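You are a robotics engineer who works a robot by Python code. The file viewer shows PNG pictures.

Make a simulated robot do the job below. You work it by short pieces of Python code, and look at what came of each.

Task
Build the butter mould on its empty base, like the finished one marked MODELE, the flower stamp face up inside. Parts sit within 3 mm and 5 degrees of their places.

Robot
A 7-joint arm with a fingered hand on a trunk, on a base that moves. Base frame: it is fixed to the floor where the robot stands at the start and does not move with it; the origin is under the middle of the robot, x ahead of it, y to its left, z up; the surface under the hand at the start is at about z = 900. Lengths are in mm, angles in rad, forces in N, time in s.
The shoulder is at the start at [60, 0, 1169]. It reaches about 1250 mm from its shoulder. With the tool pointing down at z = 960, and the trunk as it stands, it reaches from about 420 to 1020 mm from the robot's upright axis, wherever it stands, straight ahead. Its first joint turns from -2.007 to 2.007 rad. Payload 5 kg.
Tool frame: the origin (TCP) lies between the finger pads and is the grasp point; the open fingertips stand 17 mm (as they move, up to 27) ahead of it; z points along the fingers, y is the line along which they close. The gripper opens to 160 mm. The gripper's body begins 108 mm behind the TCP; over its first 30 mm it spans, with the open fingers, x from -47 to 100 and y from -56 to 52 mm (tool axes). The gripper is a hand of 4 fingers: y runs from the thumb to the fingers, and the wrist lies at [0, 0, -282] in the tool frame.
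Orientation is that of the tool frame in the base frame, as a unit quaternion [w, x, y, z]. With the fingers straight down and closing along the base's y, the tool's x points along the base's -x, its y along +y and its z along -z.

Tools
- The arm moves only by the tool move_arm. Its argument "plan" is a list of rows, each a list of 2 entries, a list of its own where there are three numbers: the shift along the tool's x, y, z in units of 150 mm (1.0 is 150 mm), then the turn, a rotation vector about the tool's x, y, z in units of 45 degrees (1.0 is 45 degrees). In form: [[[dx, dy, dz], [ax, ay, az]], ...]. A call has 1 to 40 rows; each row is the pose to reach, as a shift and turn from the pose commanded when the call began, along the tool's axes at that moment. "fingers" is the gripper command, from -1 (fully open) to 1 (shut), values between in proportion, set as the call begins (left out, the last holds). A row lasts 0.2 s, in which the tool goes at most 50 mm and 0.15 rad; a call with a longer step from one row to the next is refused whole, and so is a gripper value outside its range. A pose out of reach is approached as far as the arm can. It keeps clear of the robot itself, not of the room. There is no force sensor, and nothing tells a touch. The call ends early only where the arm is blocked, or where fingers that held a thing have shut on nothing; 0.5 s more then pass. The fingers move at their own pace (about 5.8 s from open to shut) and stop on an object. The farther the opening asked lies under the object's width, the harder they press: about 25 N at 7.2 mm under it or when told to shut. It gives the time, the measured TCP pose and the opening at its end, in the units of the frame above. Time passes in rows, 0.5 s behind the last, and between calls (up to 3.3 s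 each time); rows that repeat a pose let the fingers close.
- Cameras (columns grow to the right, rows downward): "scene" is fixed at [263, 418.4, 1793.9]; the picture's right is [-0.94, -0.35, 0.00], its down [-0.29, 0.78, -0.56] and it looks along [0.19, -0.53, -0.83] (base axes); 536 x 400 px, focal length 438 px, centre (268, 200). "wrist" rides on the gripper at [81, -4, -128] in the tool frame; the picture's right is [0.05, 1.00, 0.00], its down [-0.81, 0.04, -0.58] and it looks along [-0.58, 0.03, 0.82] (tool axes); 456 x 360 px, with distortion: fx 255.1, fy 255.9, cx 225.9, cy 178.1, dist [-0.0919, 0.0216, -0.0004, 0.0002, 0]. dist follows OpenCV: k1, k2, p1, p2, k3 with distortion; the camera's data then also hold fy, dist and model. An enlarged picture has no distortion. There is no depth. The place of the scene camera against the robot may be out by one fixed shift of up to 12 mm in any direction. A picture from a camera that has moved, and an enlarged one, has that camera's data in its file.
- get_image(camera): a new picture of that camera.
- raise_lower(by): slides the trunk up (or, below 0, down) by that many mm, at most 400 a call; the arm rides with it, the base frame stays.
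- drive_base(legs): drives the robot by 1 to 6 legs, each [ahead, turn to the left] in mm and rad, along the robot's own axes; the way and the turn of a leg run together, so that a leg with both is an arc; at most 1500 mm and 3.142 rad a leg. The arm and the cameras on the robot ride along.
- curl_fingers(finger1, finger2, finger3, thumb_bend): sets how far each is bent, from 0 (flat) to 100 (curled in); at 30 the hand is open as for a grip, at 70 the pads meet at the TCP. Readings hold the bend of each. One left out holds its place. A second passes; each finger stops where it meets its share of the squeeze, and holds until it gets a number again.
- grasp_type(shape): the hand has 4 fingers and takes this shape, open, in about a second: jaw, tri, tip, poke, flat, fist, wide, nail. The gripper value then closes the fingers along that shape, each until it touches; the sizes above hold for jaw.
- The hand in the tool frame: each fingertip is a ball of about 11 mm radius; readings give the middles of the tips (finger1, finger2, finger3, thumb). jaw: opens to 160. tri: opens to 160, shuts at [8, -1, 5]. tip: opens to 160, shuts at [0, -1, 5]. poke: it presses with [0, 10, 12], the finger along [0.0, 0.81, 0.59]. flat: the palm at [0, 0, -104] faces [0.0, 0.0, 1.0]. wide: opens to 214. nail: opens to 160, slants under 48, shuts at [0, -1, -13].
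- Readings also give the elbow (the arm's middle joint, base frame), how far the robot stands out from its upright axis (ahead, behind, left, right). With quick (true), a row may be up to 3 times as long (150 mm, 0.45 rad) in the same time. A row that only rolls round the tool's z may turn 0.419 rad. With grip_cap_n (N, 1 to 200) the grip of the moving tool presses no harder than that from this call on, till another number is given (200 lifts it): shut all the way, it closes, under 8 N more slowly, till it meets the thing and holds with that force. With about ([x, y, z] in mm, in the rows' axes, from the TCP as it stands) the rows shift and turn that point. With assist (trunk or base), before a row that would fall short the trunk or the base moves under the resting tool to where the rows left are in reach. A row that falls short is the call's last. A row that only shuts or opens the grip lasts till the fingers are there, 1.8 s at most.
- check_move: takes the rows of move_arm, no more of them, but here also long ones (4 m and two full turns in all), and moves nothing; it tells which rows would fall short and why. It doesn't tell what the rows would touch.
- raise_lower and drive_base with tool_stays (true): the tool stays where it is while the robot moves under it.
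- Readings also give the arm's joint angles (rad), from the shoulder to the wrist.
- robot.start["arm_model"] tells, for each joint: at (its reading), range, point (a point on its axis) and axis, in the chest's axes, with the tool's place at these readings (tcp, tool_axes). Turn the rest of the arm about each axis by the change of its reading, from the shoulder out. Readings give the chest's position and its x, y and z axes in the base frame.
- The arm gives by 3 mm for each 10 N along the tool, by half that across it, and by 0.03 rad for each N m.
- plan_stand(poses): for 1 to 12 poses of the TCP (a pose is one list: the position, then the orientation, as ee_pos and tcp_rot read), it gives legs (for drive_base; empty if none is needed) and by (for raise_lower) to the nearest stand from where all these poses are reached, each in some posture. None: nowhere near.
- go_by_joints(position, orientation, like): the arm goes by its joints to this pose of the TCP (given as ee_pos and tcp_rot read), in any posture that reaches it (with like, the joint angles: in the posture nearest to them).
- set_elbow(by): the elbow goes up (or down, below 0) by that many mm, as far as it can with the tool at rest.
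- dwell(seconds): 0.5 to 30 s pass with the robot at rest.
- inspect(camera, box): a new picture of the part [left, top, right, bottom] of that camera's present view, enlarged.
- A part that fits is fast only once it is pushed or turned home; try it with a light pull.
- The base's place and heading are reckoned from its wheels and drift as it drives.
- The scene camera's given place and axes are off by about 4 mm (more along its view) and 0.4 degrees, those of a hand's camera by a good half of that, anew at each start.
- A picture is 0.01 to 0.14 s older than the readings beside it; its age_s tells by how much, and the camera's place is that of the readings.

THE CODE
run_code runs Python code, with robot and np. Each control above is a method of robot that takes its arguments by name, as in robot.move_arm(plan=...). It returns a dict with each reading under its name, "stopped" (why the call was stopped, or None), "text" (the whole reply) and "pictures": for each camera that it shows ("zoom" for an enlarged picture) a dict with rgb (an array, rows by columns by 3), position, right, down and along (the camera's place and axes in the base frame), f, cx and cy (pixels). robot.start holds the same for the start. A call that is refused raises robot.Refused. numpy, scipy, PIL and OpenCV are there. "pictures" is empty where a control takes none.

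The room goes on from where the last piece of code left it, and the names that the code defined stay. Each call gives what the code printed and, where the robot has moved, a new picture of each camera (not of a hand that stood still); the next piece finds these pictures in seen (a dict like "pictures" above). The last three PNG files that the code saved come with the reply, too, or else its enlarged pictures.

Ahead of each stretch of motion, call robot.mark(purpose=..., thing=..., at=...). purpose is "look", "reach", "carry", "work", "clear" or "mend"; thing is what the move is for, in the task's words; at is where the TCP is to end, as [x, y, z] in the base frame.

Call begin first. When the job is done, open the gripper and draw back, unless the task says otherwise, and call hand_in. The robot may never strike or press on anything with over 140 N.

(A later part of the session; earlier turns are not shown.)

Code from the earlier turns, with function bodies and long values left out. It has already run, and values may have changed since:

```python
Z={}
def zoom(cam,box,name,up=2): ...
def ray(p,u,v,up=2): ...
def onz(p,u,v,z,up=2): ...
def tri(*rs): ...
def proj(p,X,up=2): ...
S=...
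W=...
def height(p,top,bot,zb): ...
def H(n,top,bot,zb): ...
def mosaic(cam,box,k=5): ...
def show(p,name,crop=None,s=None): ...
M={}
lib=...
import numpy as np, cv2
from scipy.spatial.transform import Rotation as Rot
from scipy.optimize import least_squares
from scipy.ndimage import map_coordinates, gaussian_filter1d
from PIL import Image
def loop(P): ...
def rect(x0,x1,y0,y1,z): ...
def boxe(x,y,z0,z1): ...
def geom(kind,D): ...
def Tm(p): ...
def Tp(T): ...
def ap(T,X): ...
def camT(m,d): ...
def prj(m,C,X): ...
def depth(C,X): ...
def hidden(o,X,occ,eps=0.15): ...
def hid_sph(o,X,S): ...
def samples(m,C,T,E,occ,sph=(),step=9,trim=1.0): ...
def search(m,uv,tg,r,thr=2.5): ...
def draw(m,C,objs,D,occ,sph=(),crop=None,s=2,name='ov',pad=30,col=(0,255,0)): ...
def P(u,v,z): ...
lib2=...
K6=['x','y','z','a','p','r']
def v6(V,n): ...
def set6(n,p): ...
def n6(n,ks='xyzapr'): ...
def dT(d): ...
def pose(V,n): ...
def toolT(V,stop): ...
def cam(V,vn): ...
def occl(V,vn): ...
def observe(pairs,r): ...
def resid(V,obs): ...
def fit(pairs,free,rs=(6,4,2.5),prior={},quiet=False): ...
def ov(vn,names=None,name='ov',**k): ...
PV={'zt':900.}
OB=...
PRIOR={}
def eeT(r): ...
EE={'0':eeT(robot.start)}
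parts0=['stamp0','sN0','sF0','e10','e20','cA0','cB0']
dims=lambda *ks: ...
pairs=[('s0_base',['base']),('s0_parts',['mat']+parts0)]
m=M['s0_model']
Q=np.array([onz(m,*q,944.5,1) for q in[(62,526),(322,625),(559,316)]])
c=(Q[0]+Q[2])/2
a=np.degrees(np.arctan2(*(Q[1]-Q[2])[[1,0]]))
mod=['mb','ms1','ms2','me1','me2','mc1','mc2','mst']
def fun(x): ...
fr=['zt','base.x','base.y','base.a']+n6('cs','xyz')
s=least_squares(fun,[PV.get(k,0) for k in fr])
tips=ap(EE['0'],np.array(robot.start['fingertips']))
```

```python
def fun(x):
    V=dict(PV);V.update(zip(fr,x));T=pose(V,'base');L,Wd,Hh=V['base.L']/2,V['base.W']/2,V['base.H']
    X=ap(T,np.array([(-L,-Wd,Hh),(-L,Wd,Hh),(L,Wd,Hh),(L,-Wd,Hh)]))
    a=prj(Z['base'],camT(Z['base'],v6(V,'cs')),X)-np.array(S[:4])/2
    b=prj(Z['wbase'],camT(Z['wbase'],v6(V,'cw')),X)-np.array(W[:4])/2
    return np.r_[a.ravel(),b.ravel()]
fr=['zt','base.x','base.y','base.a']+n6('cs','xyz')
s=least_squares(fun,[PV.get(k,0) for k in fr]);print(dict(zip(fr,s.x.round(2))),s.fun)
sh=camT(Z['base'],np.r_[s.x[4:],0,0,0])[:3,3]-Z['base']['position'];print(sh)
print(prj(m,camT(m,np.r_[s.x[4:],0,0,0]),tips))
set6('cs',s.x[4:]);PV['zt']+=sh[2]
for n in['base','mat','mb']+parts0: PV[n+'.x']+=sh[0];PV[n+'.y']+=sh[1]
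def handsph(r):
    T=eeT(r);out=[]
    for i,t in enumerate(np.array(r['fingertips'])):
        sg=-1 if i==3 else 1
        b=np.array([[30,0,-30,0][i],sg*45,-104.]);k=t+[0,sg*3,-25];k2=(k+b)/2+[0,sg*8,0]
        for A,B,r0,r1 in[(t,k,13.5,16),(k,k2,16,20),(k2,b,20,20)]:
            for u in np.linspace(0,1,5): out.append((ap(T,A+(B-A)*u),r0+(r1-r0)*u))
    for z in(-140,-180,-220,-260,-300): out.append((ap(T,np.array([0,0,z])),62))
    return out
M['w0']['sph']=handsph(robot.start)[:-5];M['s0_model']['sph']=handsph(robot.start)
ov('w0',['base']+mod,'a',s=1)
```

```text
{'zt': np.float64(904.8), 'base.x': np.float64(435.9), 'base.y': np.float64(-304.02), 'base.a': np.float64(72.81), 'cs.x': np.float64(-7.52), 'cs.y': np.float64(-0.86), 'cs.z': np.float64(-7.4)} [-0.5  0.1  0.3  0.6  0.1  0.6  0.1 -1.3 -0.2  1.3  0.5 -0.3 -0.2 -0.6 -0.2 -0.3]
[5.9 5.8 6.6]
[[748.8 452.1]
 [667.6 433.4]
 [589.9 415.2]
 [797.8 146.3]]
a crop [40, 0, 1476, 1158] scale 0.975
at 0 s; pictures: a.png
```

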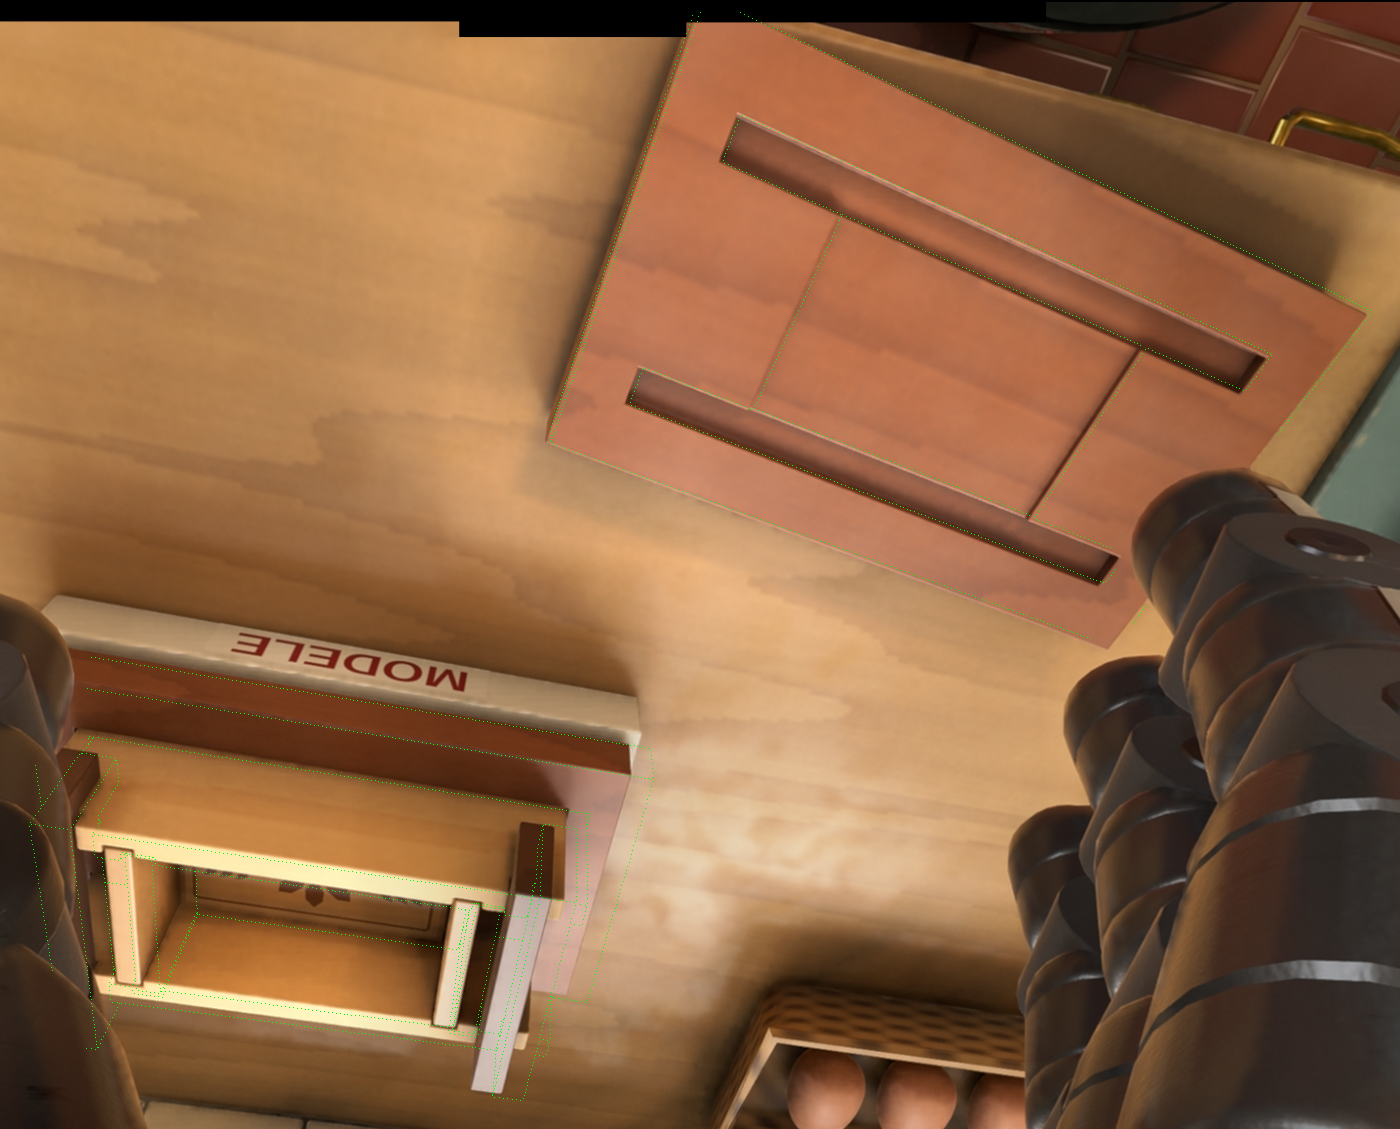

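```python
def ptfit(pts,free,prior={},quiet=False):
    # pts: (view,obj,local point fn or array,uv,weight)
    pr={**PRIOR,**prior};pk=[k for k in free if k in pr]
    x0=np.array([PV.get(k,0.) for k in free])
    def fun(d):
        V=dict(PV);V.update(zip(free,x0+d));o=[]
        for vn,n,X,uv,w in pts:
            X=X(V) if callable(X) else np.array(X,float)
            o.append(w*(prj(M[vn],cam(V,vn),ap(pose(V,n),X))-uv).ravel())
        return np.r_[np.concatenate(o),[(V[k]-pr[k][0])/pr[k][1] for k in pk]]
    s=least_squares(fun,np.zeros(len(free)),x_scale='jac');PV.update(zip(free,map(float,x0+s.x)))
    if not quiet: print('rms',np.sqrt(np.mean(s.fun**2)).round(2),'max',np.abs(s.fun).max().round(1),', '.join(f'{k}={PV[k]:.2f}' for k in free[:26]))
def corners(n,sg=[(a,b,c) for a in(1,-1) for b in(1,-1) for c in(0,1)]):
    k=OB[n][0]; return lambda V:np.array(sg,float)*[V[k+'.L']/2,V[k+'.W']/2,V[k+'.H']]
def keep(vn,n,w=1.):
    f=corners(n);return (vn,n,f,prj(M[vn],cam(PV,vn),ap(pose(PV,n),f(PV))),w)
pts=[keep('s0_base','base'),keep('w0','base',.5)]+[keep('s0_parts',n,.5) for n in parts0+['mat']]+[keep('s0_model',n,.5) for n in('mb','mc1','mc2')]
cv=lambda L:np.array(L)/0.975+[40,0]
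pts+=[('w0','mb',corners('mb',[(1,1,1),(1,1,0),(1,-1,1)]),cv([(630,774),(629,743),(567,994)]),.7),
      ('w0','mc1',corners('mc1',[(1,1,1),(1,-1,1),(-1,1,1),(-1,-1,1)]),cv([(510,894),(549,898),(472,1090),(501,1093)]),.7),
      ('w0','me2',corners('me2',[(1,1,1),(1,-1,1),(-1,-1,1),(-1,1,1)]),cv([(105,848),(132,851),(142,984),(118,982)]),.7)]
fr0=n6('cs')+n6('cw')+['zt']+n6('mb','xyza')+sum([n6(n,'xya') for n in ['base','mat']+parts0],[])
alld=dims('base','side','end','clamp','stamp','mat')
ptfit(pts,fr0+[k for k in alld if k[-2:] in('.L','.W','.H')])
pairs=[('s0_base',['base']),('s0_parts',['mat']+parts0),('s0_model',mod[:-1]),('w0',['base']+mod[:-1])]
fit(pairs,fr0+alld,rs=(4,3,2))
print(cam(PV,'s0_base')[:3,3]-M['s0_base']['position'],prj(m,cam(PV,'s0_model'),tips))
ov('w0',['base']+mod,'a',s=1)
```

```text
rms 0.42 max 2.9 cs.x=-4.53, cs.y=-5.18, cs.z=-3.19, cs.a=-0.06, cs.p=-0.05, cs.r=0.06, cw.x=0.08, cw.y=-0.57, cw.z=0.12, cw.a=0.00, cw.p=-0.05, cw.r=-0.10, zt=909.12, mb.x=641.88, mb.y=-536.17, mb.z=26.96, mb.a=81.73, base.x=434.65, base.y=-304.38, base.a=72.93, mat.x=564.46, mat.y=36.63, mat.a=81.70, stamp0.x=640.02, stamp0.y=259.37, stamp0.a=-12.01
s0_base/base n473 med0.17; s0_parts/mat n636 med0.19; s0_parts/stamp0 n145 med0.08; s0_parts/sN0 n148 med0.07; s0_parts/sF0 n153 med0.11; s0_parts/e10 n62 med0.12; s0_parts/e20 n62 med0.12; s0_parts/cA0 n115 med0.26; s0_parts/cB0 n126 med0.29; s0_model/mb n201 med0.26; s0_model/ms1 n89 med0.24; s0_model/ms2 n78 med0.21; s0_model/me1 n29 med0.92; s0_model/me2 n32 med0.28; s0_model/mc1 n101 med0.30; s0_model/mc2 n89 med0.41; w0/base n558 med0.30; w0/mb n217 med0.16; w0/ms1 n123 med0.08; w0/ms2 n118 med0.08; w0/me1 n42 med1.14; w0/me2 n32 med0.68; w0/mc1 n91 med0.40; w0/mc2 n43 med0.65
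cs.x=-3.13±3.58, cs.y=-5.02±2.67, cs.z=-3.88±2.67, cs.a=0.00±0.05, cs.p=-0.23±0.12, cs.r=0.33±0.15, cw.x=0.07±2.41, cw.y=-0.49±2.42, cw.z=0.22±2.41, cw.a=-0.19±0.08, cw.p=-0.17±0.12, cw.r=-0.23±0.15, zt=907.12±2.47, mb.x=642.83±2.50, mb.y=-536.49±2.61, mb.z=29.49±0.38, mb.a=81.50±0.18, base.x=436.73±2.46, base.y=-306.33±2.47, base.a=72.70±0.18, mat.x=569.93±2.79, mat.y=32.83±2.59, mat.a=81.52±0.18, stamp0.x=644.80±3.20, stamp0.y=258.46±2.71, stamp0.a=-12.16±0.22, sN0.x=617.55±2.88, sN0.y=86.96±2.65, sN0.a=-98.54±0.20, sF0.x=676.58±2.88, sF0.y=78.17±2.71, sF0.a=-98.54±0.20, e10.x=625.51±2.68, e10.y=-65.95±2.64, e10.a=-8.45±0.40, e20.x=616.64±2.61, e20.y=-125.08±2.63, e20.a=-8.42±0.42, cA0.x=541.70±2.66, cA0.y=-56.53±2.57, cA0.a=60.37±0.27, cB0.x=528.41±2.88, cB0.y=96.22±2.58, cB0.a=46.73±0.26, base.L=247.09±0.29, base.W=138.21±0.18, base.H=22.35±0.17, base.sl=101.62±0.20, base.si=32.94±0.07, base.so=46.39±0.08, base.rl=59.26±0.13, base.rd=2.67±0.33, side.L=202.31±0.31, side.W=10.98±0.09, side.H=63.60±0.20, side.g0=59.49±0.34, side.g1=70.70±0.37, side.gd=4.00±0.21, side.n0=79.55±0.30, side.n1=95.25±0.28, side.nd=7.92±0.34, end.L=73.27±0.42, end.W=9.36±0.17, end.H=55.70±0.29, clamp.L=116.71±0.31, clamp.W=13.39±0.13, clamp.H=43.31±0.25, clamp.li=46.61±0.27, clamp.lh=22.19±0.30, stamp.L=115.46±0.34, stamp.W=63.72±0.20, stamp.H=15.19±0.59, mat.L=376.62±0.44, mat.W=277.33±0.39, mat.H=0.03±0.19
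[ 3.6 -0.8  6. ] [[744.6 458.3]
 [663.1 440.1]
 [585.  422.3]
 [793.  150.2]]
a crop [34, 0, 1470, 1151] scale 0.975
at 0 s; pictures: a.png
```

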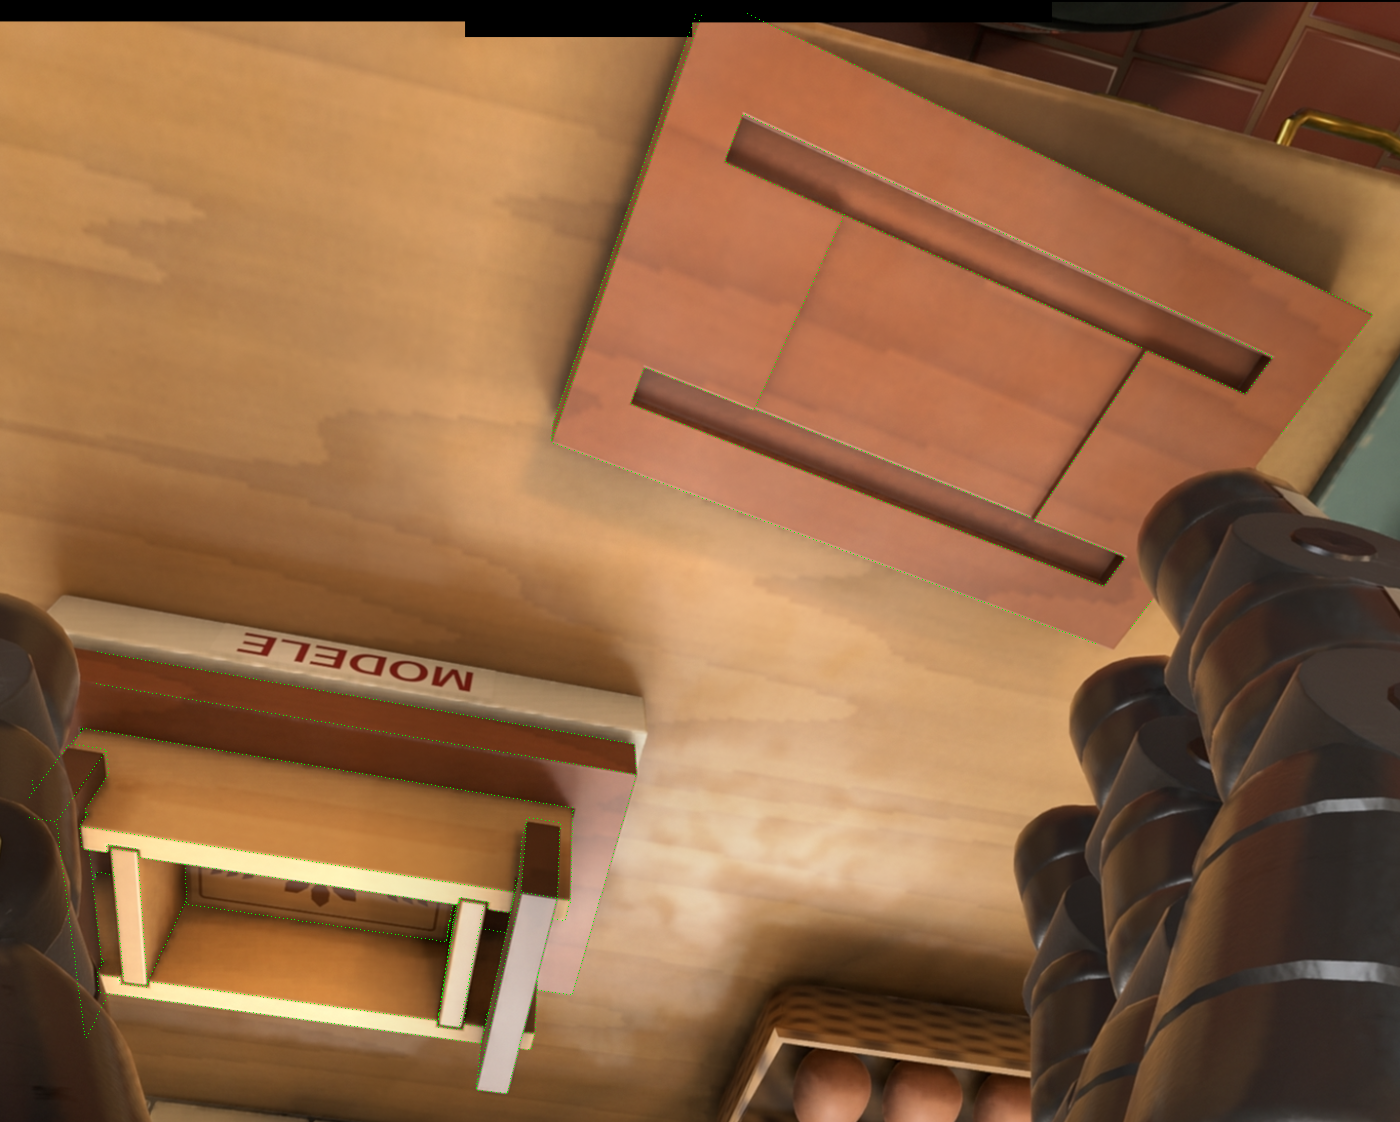

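```python
PV['mat.H']=5.4
for n in mod[1:-1]:
    for k in 'xyz': PRIOR[n+'.'+k]=(PV[n+'.'+k],0.7)
frm=sum([n6(n,'xyz') for n in mod[1:-1]],[])
for n in parts0[1:]+['mat']:
    o=cam(PV,'s0_parts')[:3,3];k=5.4/(o[2]-950);PV[n+'.x']+=(o[0]-PV[n+'.x'])*k;PV[n+'.y']+=(o[1]-PV[n+'.y'])*k
alld=[k for k in alld if k!='mat.H']
fit(pairs,fr0+alld+frm,rs=(3,2))
p=zoom('scene',[0,290,150,400],'pot')
for z in(907,980,1050,1100): print(z,[onz(robot.start['pictures']['scene'],u,v,z,1) for u,v in[(0,372),(45,350),(85,363),(104,395)]])
def TT(pos,psi,tilt=(0,0)):
    a=np.radians(psi);T=np.eye(4);T[:3,:3]=np.array([[np.cos(a),np.sin(a),0],[np.sin(a),-np.cos(a),0],[0,0,-1]]).T@Rot.from_rotvec(np.radians([tilt[0],tilt[1],0])).as_matrix();T[:3,3]=pos;return T
CMD=TT([430.6,-432.3,1164.1],180)
def rows_of(Ts,C=None):
    Ci=np.linalg.inv(CMD if C is None else C);out=[];prev=np.zeros(3)
    for T in Ts:
        D=Ci@T;rv=Rot.from_matrix(D[:3,:3]).as_rotvec();n=np.linalg.norm(rv)
        if n>2:
            alt=rv*(n-2*np.pi)/n
            if np.linalg.norm(alt-prev)<np.linalg.norm(rv-prev): rv=alt
        prev=rv;out.append([(D[:3,3]/150).tolist(),(rv/(np.pi/4)).tolist()])
    return out
seq=[TT([643,258,1020],78),TT([643,258,930],78),TT([600,150,1050],90),TT([436,-305,1000],162.8),TT([436,-305,950],162.8),TT([550,-100,1080],210),TT([676,78,1050],261.6),TT([676,78,965],261.6),TT([676,78,1060],261.6),TT([570,-120,1060],167),TT([474,-317,1020],72.8),TT([474,-317,975],72.8),TT([617,87,1050],81.6),TT([398,-293,975],72.8)]
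print(robot.check_move(plan=rows_of(seq))['text'])
```

```text
s0_base/base n473 med0.13; s0_parts/mat n478 med0.26; s0_parts/stamp0 n156 med0.11; s0_parts/sN0 n189 med0.06; s0_parts/sF0 n189 med0.16; s0_parts/e10 n74 med0.14; s0_parts/e20 n78 med0.11; s0_parts/cA0 n121 med0.30; s0_parts/cB0 n136 med0.25; s0_model/mb n202 med0.16; s0_model/ms1 n88 med0.22; s0_model/ms2 n79 med0.26; s0_model/me1 n28 med0.15; s0_model/me2 n32 med0.26; s0_model/mc1 n97 med0.18; s0_model/mc2 n90 med0.38; w0/base n555 med0.17; w0/mb n219 med0.22; w0/ms1 n118 med0.10; w0/ms2 n117 med0.07; w0/me1 n43 med0.45; w0/me2 n42 med0.25; w0/mc1 n93 med0.52; w0/mc2 n49 med0.71
cs.x=-2.67±3.70, cs.y=-7.19±3.14, cs.z=-1.69±4.13, cs.a=-0.04±0.06, cs.p=-0.25±0.12, cs.r=0.38±0.15, cw.x=0.31±2.42, cw.y=-0.50±2.42, cw.z=0.16±2.42, cw.a=-0.25±0.10, cw.p=-0.12±0.12, cw.r=-0.21±0.15, zt=908.95±2.94, mb.x=641.75±2.77, mb.y=-535.25±2.68, mb.z=29.89±0.44, mb.a=81.45±0.19, base.x=436.79±2.52, base.y=-306.25±2.49, base.a=72.67±0.18, mat.x=567.38±2.96, mat.y=34.68±3.04, mat.a=81.45±0.18, stamp0.x=644.63±3.44, stamp0.y=256.55±3.65, stamp0.a=-12.19±0.22, sN0.x=615.73±3.10, sN0.y=87.01±3.20, sN0.a=-98.58±0.19, sF0.x=674.34±3.18, sF0.y=78.23±3.23, sF0.a=-98.58±0.20, e10.x=623.15±2.92, e10.y=-64.23±2.91, e10.a=-8.54±0.37, e20.x=614.28±2.85, e20.y=-122.79±2.81, e20.a=-8.48±0.39, cA0.x=540.10±2.80, cA0.y=-54.96±2.89, cA0.a=60.34±0.26, cB0.x=527.01±2.99, cB0.y=96.48±3.19, cB0.a=46.72±0.25, base.L=246.22±1.00, base.W=137.84±0.56, base.H=22.10±0.18, base.sl=101.28±0.44, base.si=32.84±0.14, base.so=46.15±0.19, base.rl=59.05±0.26, base.rd=2.78±0.31, side.L=200.90±0.83, side.W=10.90±0.10, side.H=61.73±0.37, side.g0=59.39±0.38, side.g1=69.97±0.53, side.gd=3.97±0.22, side.n0=79.09±0.39, side.n1=94.53±0.46, side.nd=7.90±0.33, end.L=72.74±0.48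, end.W=9.39±0.15, end.H=54.72±0.42, clamp.L=115.85±0.52, clamp.W=13.34±0.14, clamp.H=42.27±0.54, clamp.li=46.28±0.31, clamp.lh=21.30±0.53, stamp.L=115.16±0.56, stamp.W=63.57±0.31, stamp.H=15.12±0.59, mat.L=374.22±1.51, mat.W=276.23±1.14, ms1.x=-0.04±0.27, ms1.y=-39.77±0.30, ms1.z=15.36±0.36, ms2.x=-0.13±0.25, ms2.y=39.09±0.27, ms2.z=15.22±0.36, me1.x=64.42±0.32, me1.y=-0.10±0.46, me1.z=22.62±0.36, me2.x=-64.54±0.37, me2.y=-0.24±0.46, me2.z=22.40±0.44, mc1.x=86.63±0.37, mc1.y=-0.09±0.27, mc1.z=48.89±0.45, mc2.x=-87.02±0.44, mc2.y=-0.03±0.33, mc2.z=48.57±0.48
pot (400, 536, 3) {'f': 1565.2, 'cx': 957.7, 'cy': -314.7}
907 [array([817.2, 410.9, 907. ]), array([761.2, 345.9, 907. ]), array([672.6, 339.9, 907. ]), array([606.4, 377.3, 907. ])]
980 [array([771.6, 411.5, 980. ]), array([720.2, 351.9, 980. ]), array([638.9, 346.3, 980. ]), array([578.1, 380.7, 980. ])]
1050 [array([ 727.9,  412.1, 1050. ]), array([ 680.9,  357.6, 1050. ]), array([ 606.6,  352.5, 1050. ]), array([ 551. ,  383.9, 1050. ])]
1100 [array([ 696.6,  412.5, 1100. ]), array([ 652.8,  361.7, 1100. ]), array([ 583.5,  357. , 1100. ]), array([ 531.7,  386.2, 1100. ])]
every row is in reach
fingertips at the last pose, as now bent (base frame): [[493.0, -291.0, 968.0], [484.0, -320.0, 968.0], [475.0, -349.0, 968.0], [310.0, -266.0, 971.0]]
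at 0 s; pictures: scene, wrist, pot.png
```

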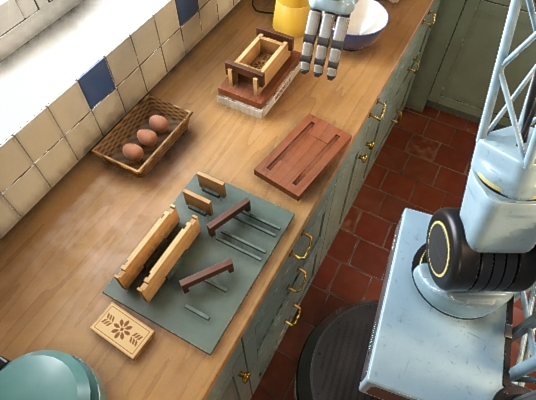

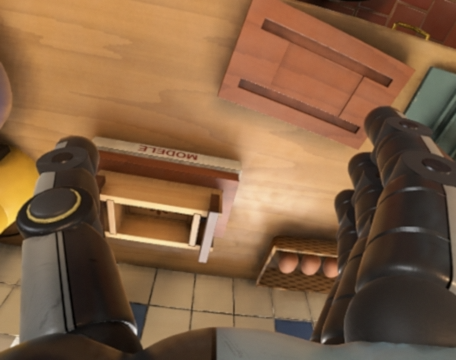

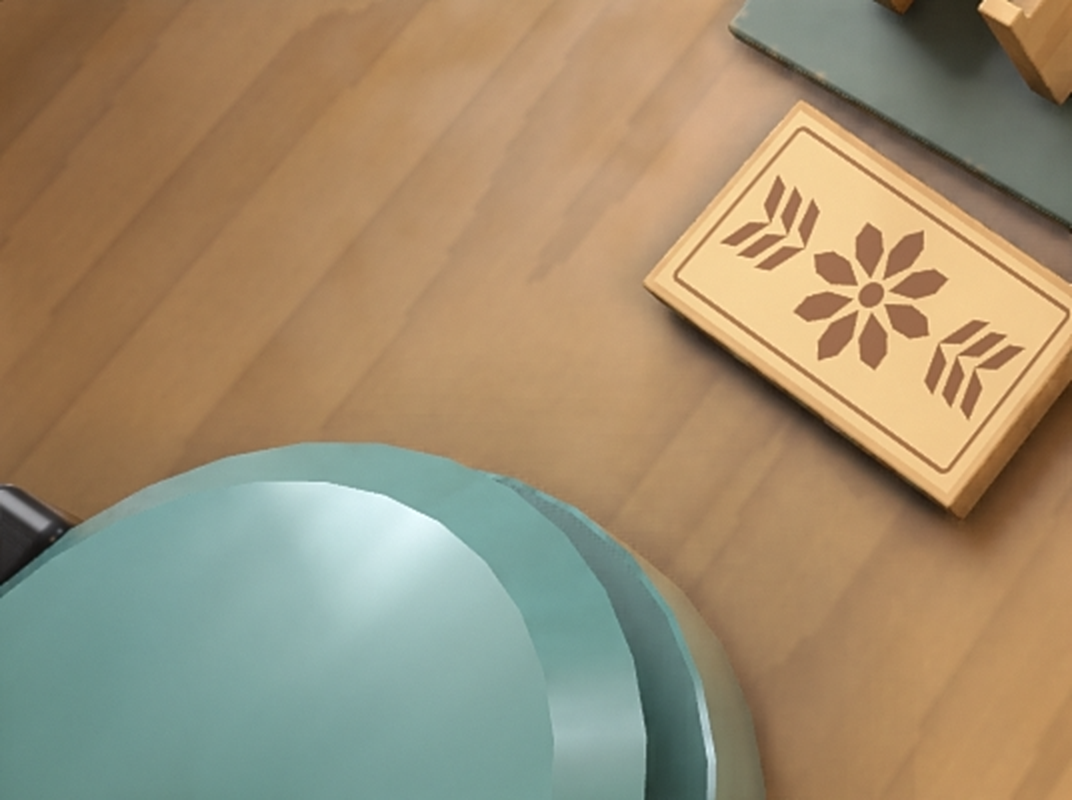

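```python
lib3=r'''
def unTT(T,near=None):
    psi=np.degrees(np.arctan2(T[1,0],T[0,0]))
    for _ in range(4):
        rv=np.degrees(Rot.from_matrix(TT([0,0,0],psi)[:3,:3].T@T[:3,:3]).as_rotvec());psi-=rv[2]
    if near is not None: psi+=360*round((near-psi)/360)
    return np.r_[T[:3,3],psi,rv[0],rv[1]]
def w6(w): return np.r_[np.array(w,float),np.zeros(6-len(w))]
def WT(w): w=w6(w);return TT(w[:3],w[3],w[4:6])
def path(ws,blend=60,v=44,acc=14,dec=9,v0=4,v1=2):
    P=[CUR.copy()]+[w6(w) for w in ws];pts=[P[0]]
    bl=np.broadcast_to(blend,(max(len(P)-2,1),))
    for i in range(1,len(P)-1):
        la=np.linalg.norm((P[i]-P[i-1])[:3]);lb=np.linalg.norm((P[i+1]-P[i])[:3])
        a=P[i]+(P[i-1]-P[i])*min(bl[i-1]/la,1 if i==1 else .5);b=P[i]+(P[i+1]-P[i])*min(bl[i-1]/lb,1 if i==len(P)-2 else .5)
        pts+=[(1-t)**2*a+2*t*(1-t)*P[i]+t*t*b for t in np.linspace(0,1,30)]
    pts=np.array(pts+[P[-1]]);d=np.diff(pts,axis=0)
    s=np.r_[0,np.cumsum(np.maximum(np.linalg.norm(d[:,:3],axis=1),np.linalg.norm(d[:,3:],axis=1)*np.pi/180*50/0.15)+1e-9)]
    n=1
    while True:
        k=np.arange(n);st=np.minimum(np.minimum(v0+acc*k,v1+dec*(n-1-k)),v)
        if st.sum()>=s[-1]: break
        n+=1
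    q=np.cumsum(st)*s[-1]/st.sum()
    return np.array([np.interp(q,s,pts[:,j]) for j in range(6)]).T
LOG=[]
def report(r):
    global LAST
    LAST=r;e=unTT(eeT(r),CUR[3]);LOG.append((CUR.copy(),{k:v for k,v in r.items() if k!='pictures'}))
    print('t',r['clock'],'stopped',r['stopped'],'cmd',np.round(CUR,2).tolist(),'err',np.round(e-CUR,2).tolist(),'w',r['grip_width'],'tips',r['fingertips'],'q',r['joint angles'],'chest',r['chest position'])
    if r['stopped']: print(r['text'])
def run(W,width=None,**k):
    global CUR,CMD
    if width is not None: k['fingers']=float(np.clip(1-width/80,-1,1))
    r=robot.move_arm(plan=rows_of([WT(w) for w in W]),**k)
    CUR=w6(W[-1]);CMD=WT(CUR);report(r);return r
def go(ws,width=None,cap=None,**k):
    W=path(ws,**k);print(len(W),'rows')
    return run(W,width,**({'grip_cap_n':cap} if cap else {}))
def boxof(camname,X,pad=8):
    p=robot.get_image(camera=camname)['pictures'][camname]
    Y=(X-p['position'])@np.array([p['right'],p['down'],p['along']]).T;Y=Y[Y[:,2]>10];x=Y[:,:2]/Y[:,2:]
    if camname=='wrist':
        r2=np.minimum((x**2).sum(1,keepdims=True),2);x=x*(1-0.0919*r2+0.0216*r2**2)
    u=x*p['f']+[p['cx'],p['cy']]
    return [int(u[:,0].min()-pad),int(u[:,1].min()-pad),int(u[:,0].max()+pad),int(u[:,1].max()+pad)]
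RD={}
def stop(st):
    EE[st]=eeT(LAST);RD[st]=(CUR.copy(),{k:v for k,v in LAST.items() if k!='pictures'})
    for k in 'xyz': PRIOR['e_'+st+'.'+k]=(0,.3)
    for k in 'apr': PRIOR['e_'+st+'.'+k]=(0,.08)
def view(vn,camname,st,objs,around=None,box=None,k=None):
    if box is None: box=boxof(camname,np.vstack([ap(pose(PV,n),corners(n)(PV)) for n in around]))
    m=mosaic(camname,box,k or (6 if camname=='scene' else 3));m['stop']=st;m['objs']=list(objs)
    m['sph']=handsph(LAST) if camname=='scene' else handsph(LAST)[:-5]
    if camname=='scene': m['sph']+=[(ap(EE[st],np.array([75,0,-135.])),36)]
    M[vn]=m;return m
'''
open('lib3.py','w').write(lib3);exec(lib3)
CUR=unTT(CMD,180)
robot.mark(purpose='reach',thing='flower stamp',at=[644,257,935])
r=go([[540,-130,1130,215],[618,170,1060,250]],width=136,blend=140)
```

```text
20 rows
t 4.5 stopped None cmd [618.0, 170.0, 1060.0, 250.0, 0.0, 0.0] err [-1.0, -0.8, -0.1, 0.05, 0.16, -0.03] w 135.6 tips [[30.4, 78.4, 6.7], [-0.5, 78.5, 7.5], [-30.7, 78.5, 7.0], [-0.1, -80.9, 3.9]] q [0.365, 0.473, 0.824, 1.962, -0.445, 0.894, -2.103] chest [0.2, 0.2, 1168.1]
at 4 s; pictures: scene, wrist
```

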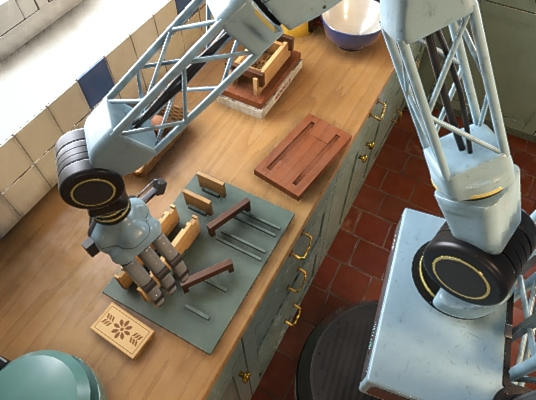

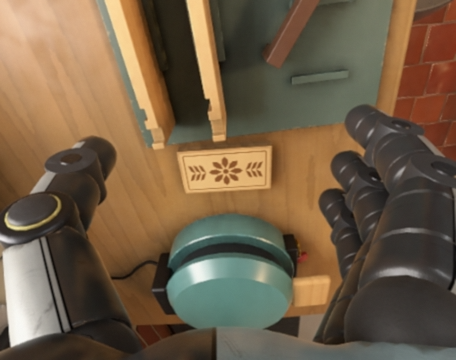

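```python
stop('1')
for k in 'xyz': PRIOR['e_0.'+k]=(0,.3)
for k in 'apr': PRIOR['e_0.'+k]=(0,.08)
m=view('w1','wrist','1',['mat']+parts0,box=[60,0,420,260])
for v in('w0','w1'): print(np.round(Tp(np.linalg.inv(EE[M[v]['stop']])@camT(M[v],np.zeros(6))),2).tolist())
view('s1','scene','1',['mat']+parts0,box=[85,170,215,315])
ov('w1',None,'a',s=1.5);show(M['s1'],'b',s=1.4)
```

```text
[80.89, -6.06, -129.4, 86.9, 0.1, -35.28]
[81.1, -4.19, -130.23, 86.92, -0.0, -35.29]
a crop [93, 0, 1118, 643] scale 1.366
b (870, 784, 3) scale 1.4
at 4 s; pictures: a.png, b.png
```

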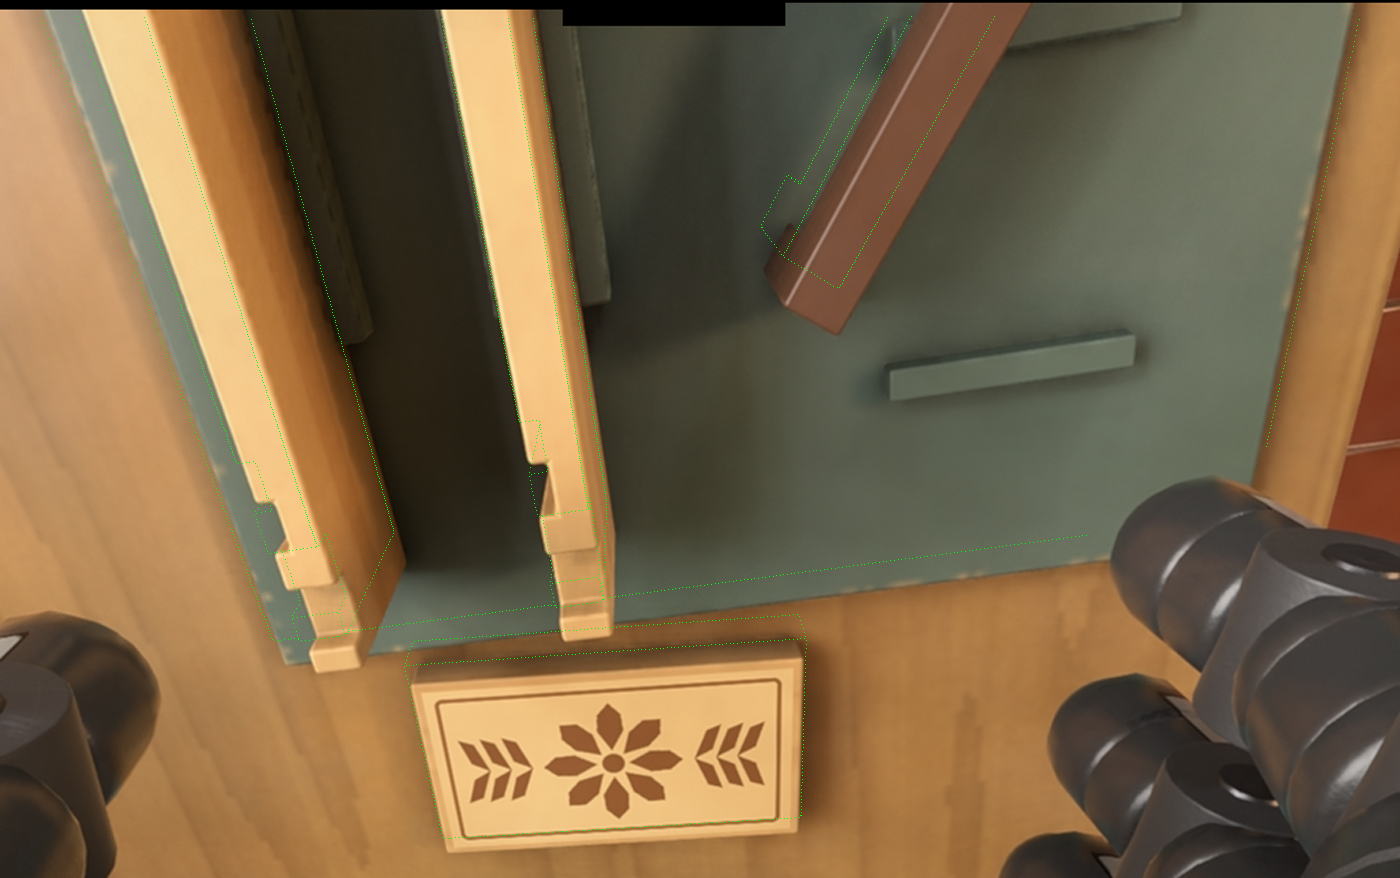

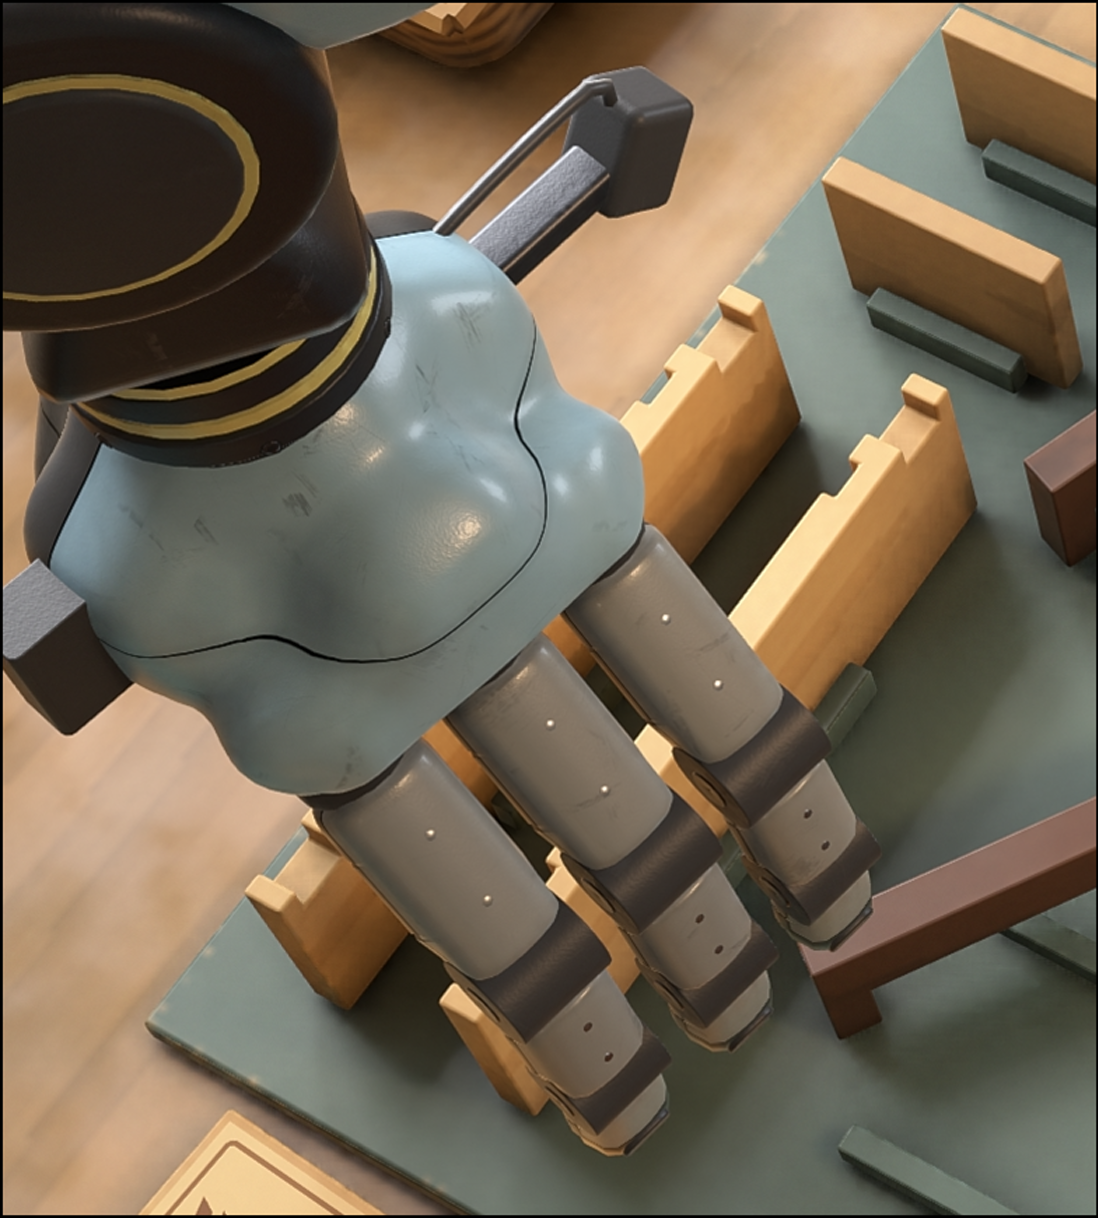

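```python
pts=[keep('s0_base','base'),keep('w0','base',.7)]+[keep('s0_parts',n,.5) for n in parts0+['mat']]+[keep(v,n,.5) for n in('mb','mc1','mc2') for v in('s0_model','w0')]
X0=Tm([81,-4.5,-129,86.92,0,-35.29])
def cam(V,vn):
    m=M[vn]
    if m['cam']=='scene': return camT(m,v6(V,'cs'))
    return toolT(V,m['stop'])@X0@dT(v6(V,'cw'))
for st in '01':
    for k in 'xyz': PRIOR['e_'+st+'.'+k]=(0,.7)
cv=lambda L:np.array(L)/1.366+[93,0]
pts+=[('w1','stamp0',corners('stamp0',[(1,-1,1),(-1,-1,1),(-1,1,1),(1,1,1)]),cv([(411,686),(804,658),(797,831),(447,853)]),.7),
      ('w1','sN0',corners('sN0',[(-1,1,1),(-1,-1,1)]),cv([(562,642),(613,636)]),.7),
      ('w1','sF0',corners('sF0',[(-1,1,1),(-1,-1,1),(-1,-1,0)]),cv([(315,673),(363,667),(406,562)]),.7),
      ('w1','cB0',corners('cB0',[(1,-1,1),(1,1,1)]),cv([(785,304),(839,335)]),.7),
      ('w1','mat',corners('mat',[(1,-1,1)]),cv([(286,665)]),.7)]
ptfit(pts,fr0+[k for k in alld if k[-2:] in('.L','.W','.H')]+n6('e_0')+n6('e_1'))
pairs+=[('w1',['mat','stamp0','sN0','sF0','cB0'])]
PRIOR['mat.H']=(5.5,.5)
fit(pairs,fr0+alld+frm+n6('e_0')+n6('e_1')+['mat.H'],rs=(4,3,2))
print(cam(PV,'s0_base')[:3,3]-M['s0_base']['position'])
ov('w1',None,'a',s=1.5)
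```

```text
rms 0.28 max 1.5 cs.x=-2.96, cs.y=0.78, cs.z=-4.71, cs.a=0.02, cs.p=-0.17, cs.r=0.34, cw.x=3.64, cw.y=-2.74, cw.z=-1.62, cw.a=-0.14, cw.p=0.06, cw.r=-0.15, zt=907.00, mb.x=638.52, mb.y=-529.78, mb.z=29.82, mb.a=81.46, base.x=433.20, base.y=-300.37, base.a=72.69, mat.x=563.67, mat.y=41.10, mat.a=81.48, stamp0.x=641.61, stamp0.y=262.76, stamp0.a=-12.19
s0_base/base n473 med0.15; s0_parts/mat n485 med0.19; s0_parts/stamp0 n157 med0.19; s0_parts/sN0 n188 med0.16; s0_parts/sF0 n189 med0.30; s0_parts/e10 n75 med0.13; s0_parts/e20 n78 med0.10; s0_parts/cA0 n121 med0.40; s0_parts/cB0 n138 med0.40; s0_model/mb n202 med0.21; s0_model/ms1 n90 med0.26; s0_model/ms2 n78 med0.16; s0_model/me1 n28 med0.15; s0_model/me2 n32 med0.32; s0_model/mc1 n98 med0.27; s0_model/mc2 n86 med0.41; w0/base n552 med0.19; w0/mb n223 med0.23; w0/ms1 n121 med0.08; w0/ms2 n116 med0.08; w0/me1 n43 med0.57; w0/me2 n42 med0.29; w0/mc1 n92 med0.60; w0/mc2 n52 med0.63; w1/mat n281 med0.18; w1/stamp0 n115 med0.13; w1/sN0 n186 med0.63; w1/sF0 n167 med0.20; w1/cB0 n101 med0.09
cs.x=-4.13±2.01, cs.y=1.62±1.98, cs.z=-8.35±2.93, cs.a=0.00±0.06, cs.p=-0.19±0.11, cs.r=0.34±0.14, cw.x=2.62±1.61, cw.y=-1.84±1.87, cw.z=-0.73±2.18, cw.a=-0.07±0.09, cw.p=-0.08±0.11, cw.r=-0.18±0.14, zt=903.65±2.73, mb.x=641.27±2.28, mb.y=-532.16±2.26, mb.z=30.26±0.42, mb.a=81.49±0.17, base.x=434.82±1.50, base.y=-301.56±1.48, base.a=72.68±0.16, mat.x=565.90±1.58, mat.y=41.84±1.49, mat.a=81.46±0.16, stamp0.x=644.64±1.95, stamp0.y=265.34±1.87, stamp0.a=-12.22±0.19, sN0.x=614.42±1.72, sN0.y=95.12±1.63, sN0.a=-98.52±0.17, sF0.x=673.35±1.88, sF0.y=86.33±1.76, sF0.a=-98.49±0.17, e10.x=621.96±1.75, e10.y=-56.97±1.63, e10.a=-8.52±0.36, e20.x=613.08±1.74, e20.y=-115.93±1.64, e20.a=-8.45±0.38, cA0.x=538.54±1.51, cA0.y=-47.86±1.44, cA0.a=60.32±0.25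, cB0.x=525.38±1.51, cB0.y=104.48±1.43, cB0.a=46.70±0.21, base.L=248.16±0.77, base.W=138.90±0.44, base.H=22.28±0.17, base.sl=102.06±0.36, base.si=33.09±0.11, base.so=46.51±0.15, base.rl=59.51±0.21, base.rd=2.81±0.32, side.L=202.17±0.67, side.W=11.05±0.07, side.H=62.32±0.31, side.g0=59.67±0.32, side.g1=70.60±0.44, side.gd=4.00±0.19, side.n0=79.57±0.35, side.n1=94.91±0.38, side.nd=7.95±0.33, end.L=73.11±0.45, end.W=9.44±0.15, end.H=55.11±0.39, clamp.L=116.60±0.43, clamp.W=13.29±0.10, clamp.H=42.33±0.31, clamp.li=46.56±0.27, clamp.lh=21.13±0.33, stamp.L=117.28±0.46, stamp.W=64.92±0.25, stamp.H=12.40±0.40, mat.L=375.43±1.18, mat.W=277.45±0.92, ms1.x=-0.00±0.25, ms1.y=-40.07±0.28, ms1.z=15.21±0.34, ms2.x=-0.13±0.26, ms2.y=39.29±0.26, ms2.z=15.17±0.35, me1.x=64.82±0.29, me1.y=-0.17±0.47, me1.z=22.60±0.37, me2.x=-64.99±0.34, me2.y=-0.22±0.46, me2.z=22.58±0.43, mc1.x=87.18±0.31, mc1.y=-0.21±0.28, mc1.z=49.19±0.35, mc2.x=-87.62±0.40, mc2.y=0.01±0.32, mc2.z=49.16±0.41, e_0.x=-0.09±0.69, e_0.y=0.19±0.69, e_0.z=1.42±0.55, e_0.a=-0.01±0.07, e_0.p=-0.04±0.07, e_0.r=-0.02±0.06, e_1.x=0.25±0.69, e_1.y=0.01±0.69, e_1.z=-1.38±0.55, e_1.a=0.03±0.07, e_1.p=0.02±0.07, e_1.r=0.01±0.06, mat.H=6.40±0.30
[1.8 7.1 6. ]
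a crop [97, 0, 1110, 654] scale 1.382
at 4 s; pictures: a.png
```

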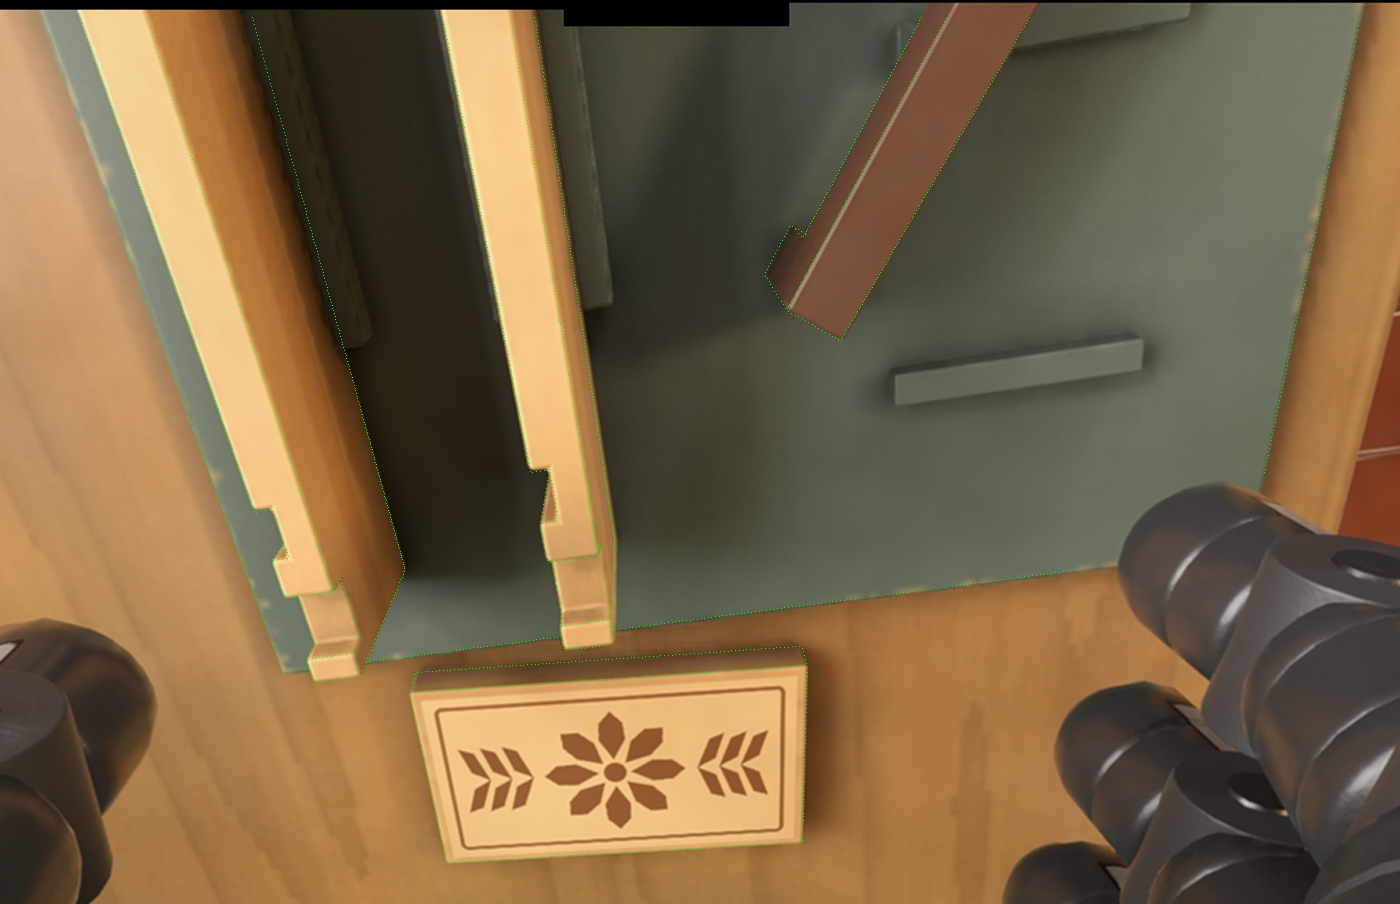

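```python
def prj(m,C,X):
    Y=ap(np.linalg.inv(C),X)
    return np.stack([m['cx']+m['f']*Y[...,0]/Y[...,2],m['cy']+m['f']*Y[...,1]/Y[...,2]],-1)
def cam(V,vn):
    m=M[vn];c='cs' if m['cam']=='scene' else 'cw'
    C=camT(m,v6(V,'cs')) if c=='cs' else toolT(V,m['stop'])@X0@dT(v6(V,'cw'))
    f=1+V.get(c+'.f',0)/100;a=1+V.get(c+'.as',0)/100
    K=np.eye(4);K[0,0]=f;K[1,1]=f*a;K[0,2]=V.get(c+'.u',0)/100;K[1,2]=V.get(c+'.v',0)/100
    return C@np.linalg.inv(K)
intr=[c+'.'+k for c in('cs','cw') for k in('f','as','u','v')]
for k in intr: PRIOR[k]=(0,.3 if k.endswith('as') else .7)
fit(pairs,intr+fr0+alld+frm+n6('e_0')+n6('e_1')+['mat.H'],rs=(3,2))
zoom('wrist',[170,135,280,205],'a')
m=view('w1f','wrist','1',[],box=[0,90,456,300],k=3)
im=m['rgb'].copy();C=cam(PV,'w1f')
def drawtips(im,m,C,T,tips,r=11):
    for t in ap(T,np.array(tips)):
        d=t-C[:3,3];D=np.linalg.norm(d);d/=D;a=np.cross(d,[0,0,1.]);a/=np.linalg.norm(a);b=np.cross(d,a);th=np.linspace(0,2*np.pi,120)[:,None]
        u=prj(m,C,t-d*r*r/D+r*np.sqrt(1-(r/D)**2)*(a*np.cos(th)+b*np.sin(th))).astype(int)
        ok=(u[:,0]>=0)&(u[:,1]>=0)&(u[:,0]<im.shape[1])&(u[:,1]<im.shape[0]);im[u[ok,1],u[ok,0]]=(0,255,0)
drawtips(im,m,C,toolT(PV,'1'),[[30,78.5,6],[0,78.5,6],[-30,78.5,6],[0,-80.9,4]])
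show(im,'b',s=1)
```

```text
s0_base/base n473 med0.15; s0_parts/mat n488 med0.17; s0_parts/stamp0 n154 med0.20; s0_parts/sN0 n188 med0.14; s0_parts/sF0 n188 med0.26; s0_parts/e10 n75 med0.14; s0_parts/e20 n78 med0.13; s0_parts/cA0 n121 med0.38; s0_parts/cB0 n138 med0.42; s0_model/mb n202 med0.23; s0_model/ms1 n90 med0.29; s0_model/ms2 n78 med0.20; s0_model/me1 n28 med0.18; s0_model/me2 n32 med0.35; s0_model/mc1 n97 med0.31; s0_model/mc2 n87 med0.45; w0/base n550 med0.18; w0/mb n224 med0.23; w0/ms1 n120 med0.08; w0/ms2 n116 med0.07; w0/me1 n43 med0.61; w0/me2 n42 med0.26; w0/mc1 n94 med0.66; w0/mc2 n52 med0.56; w1/mat n284 med0.15; w1/stamp0 n115 med0.09; w1/sN0 n184 med0.69; w1/sF0 n166 med0.17; w1/cB0 n101 med0.07
cs.f=-0.18±0.40, cs.as=-0.23±0.16, cs.u=-0.13±0.26, cs.v=0.01±0.34, cw.f=-0.27±0.37, cw.as=0.09±0.16, cw.u=0.00±0.20, cw.v=0.13±0.33, cs.x=-5.43±2.35, cs.y=-0.48±2.82, cs.z=-5.59±4.82, cs.a=-0.10±0.15, cs.p=-0.19±0.15, cs.r=0.35±0.14, cw.x=2.69±1.65, cw.y=-1.39±1.96, cw.z=-0.52±2.23, cw.a=-0.09±0.14, cw.p=-0.08±0.12, cw.r=-0.16±0.14, zt=904.35±2.98, mb.x=640.86±2.37, mb.y=-532.29±2.37, mb.z=30.24±0.47, mb.a=81.48±0.17, base.x=434.72±1.56, base.y=-301.54±1.55, base.a=72.68±0.17, mat.x=565.75±1.64, mat.y=41.77±1.52, mat.a=81.44±0.16, stamp0.x=644.48±2.02, stamp0.y=265.17±1.92, stamp0.a=-12.24±0.20, sN0.x=614.24±1.79, sN0.y=94.97±1.66, sN0.a=-98.53±0.17, sF0.x=673.05±1.95, sF0.y=86.16±1.78, sF0.a=-98.50±0.17, e10.x=621.72±1.81, e10.y=-57.12±1.67, e10.a=-8.57±0.36, e20.x=612.82±1.81, e20.y=-116.05±1.68, e20.a=-8.50±0.38, cA0.x=538.36±1.56, cA0.y=-47.82±1.48, cA0.a=60.32±0.25, cB0.x=525.30±1.56, cB0.y=104.46±1.47, cB0.a=46.68±0.21, base.L=248.15±0.79, base.W=138.72±0.48, base.H=22.32±0.19, base.sl=102.06±0.37, base.si=33.05±0.12, base.so=46.44±0.16, base.rl=59.50±0.22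, base.rd=2.84±0.32, side.L=202.12±0.71, side.W=11.01±0.07, side.H=62.44±0.37, side.g0=59.67±0.31, side.g1=70.60±0.45, side.gd=3.99±0.19, side.n0=79.57±0.34, side.n1=94.91±0.40, side.nd=7.95±0.33, end.L=73.02±0.46, end.W=9.44±0.15, end.H=55.18±0.45, clamp.L=116.48±0.45, clamp.W=13.25±0.10, clamp.H=42.58±0.37, clamp.li=46.49±0.28, clamp.lh=21.35±0.36, stamp.L=117.26±0.48, stamp.W=64.87±0.27, stamp.H=12.24±0.41, mat.L=375.38±1.27, mat.W=277.13±0.97, ms1.x=-0.01±0.25, ms1.y=-40.03±0.29, ms1.z=15.20±0.34, ms2.x=-0.07±0.27, ms2.y=39.20±0.28, ms2.z=15.10±0.37, me1.x=64.82±0.30, me1.y=-0.18±0.47, me1.z=22.63±0.37, me2.x=-65.02±0.35, me2.y=-0.25±0.47, me2.z=22.56±0.44, mc1.x=87.22±0.32, mc1.y=-0.21±0.28, mc1.z=49.09±0.37, mc2.x=-87.62±0.41, mc2.y=-0.04±0.33, mc2.z=49.02±0.44, e_0.x=-0.09±0.69, e_0.y=0.16±0.69, e_0.z=1.28±0.57, e_0.a=0.00±0.07, e_0.p=-0.04±0.07, e_0.r=-0.02±0.06, e_1.x=0.22±0.69, e_1.y=0.04±0.69, e_1.z=-1.25±0.57, e_1.a=0.03±0.07, e_1.p=0.02±0.07, e_1.r=0.01±0.06, mat.H=6.41±0.31
a (360, 456, 3) {'f': 1050.2, 'cx': 231.8, 'cy': 213.1}
b (695, 1487, 3) scale 1
at 4 s; pictures: a.png, b.png
```

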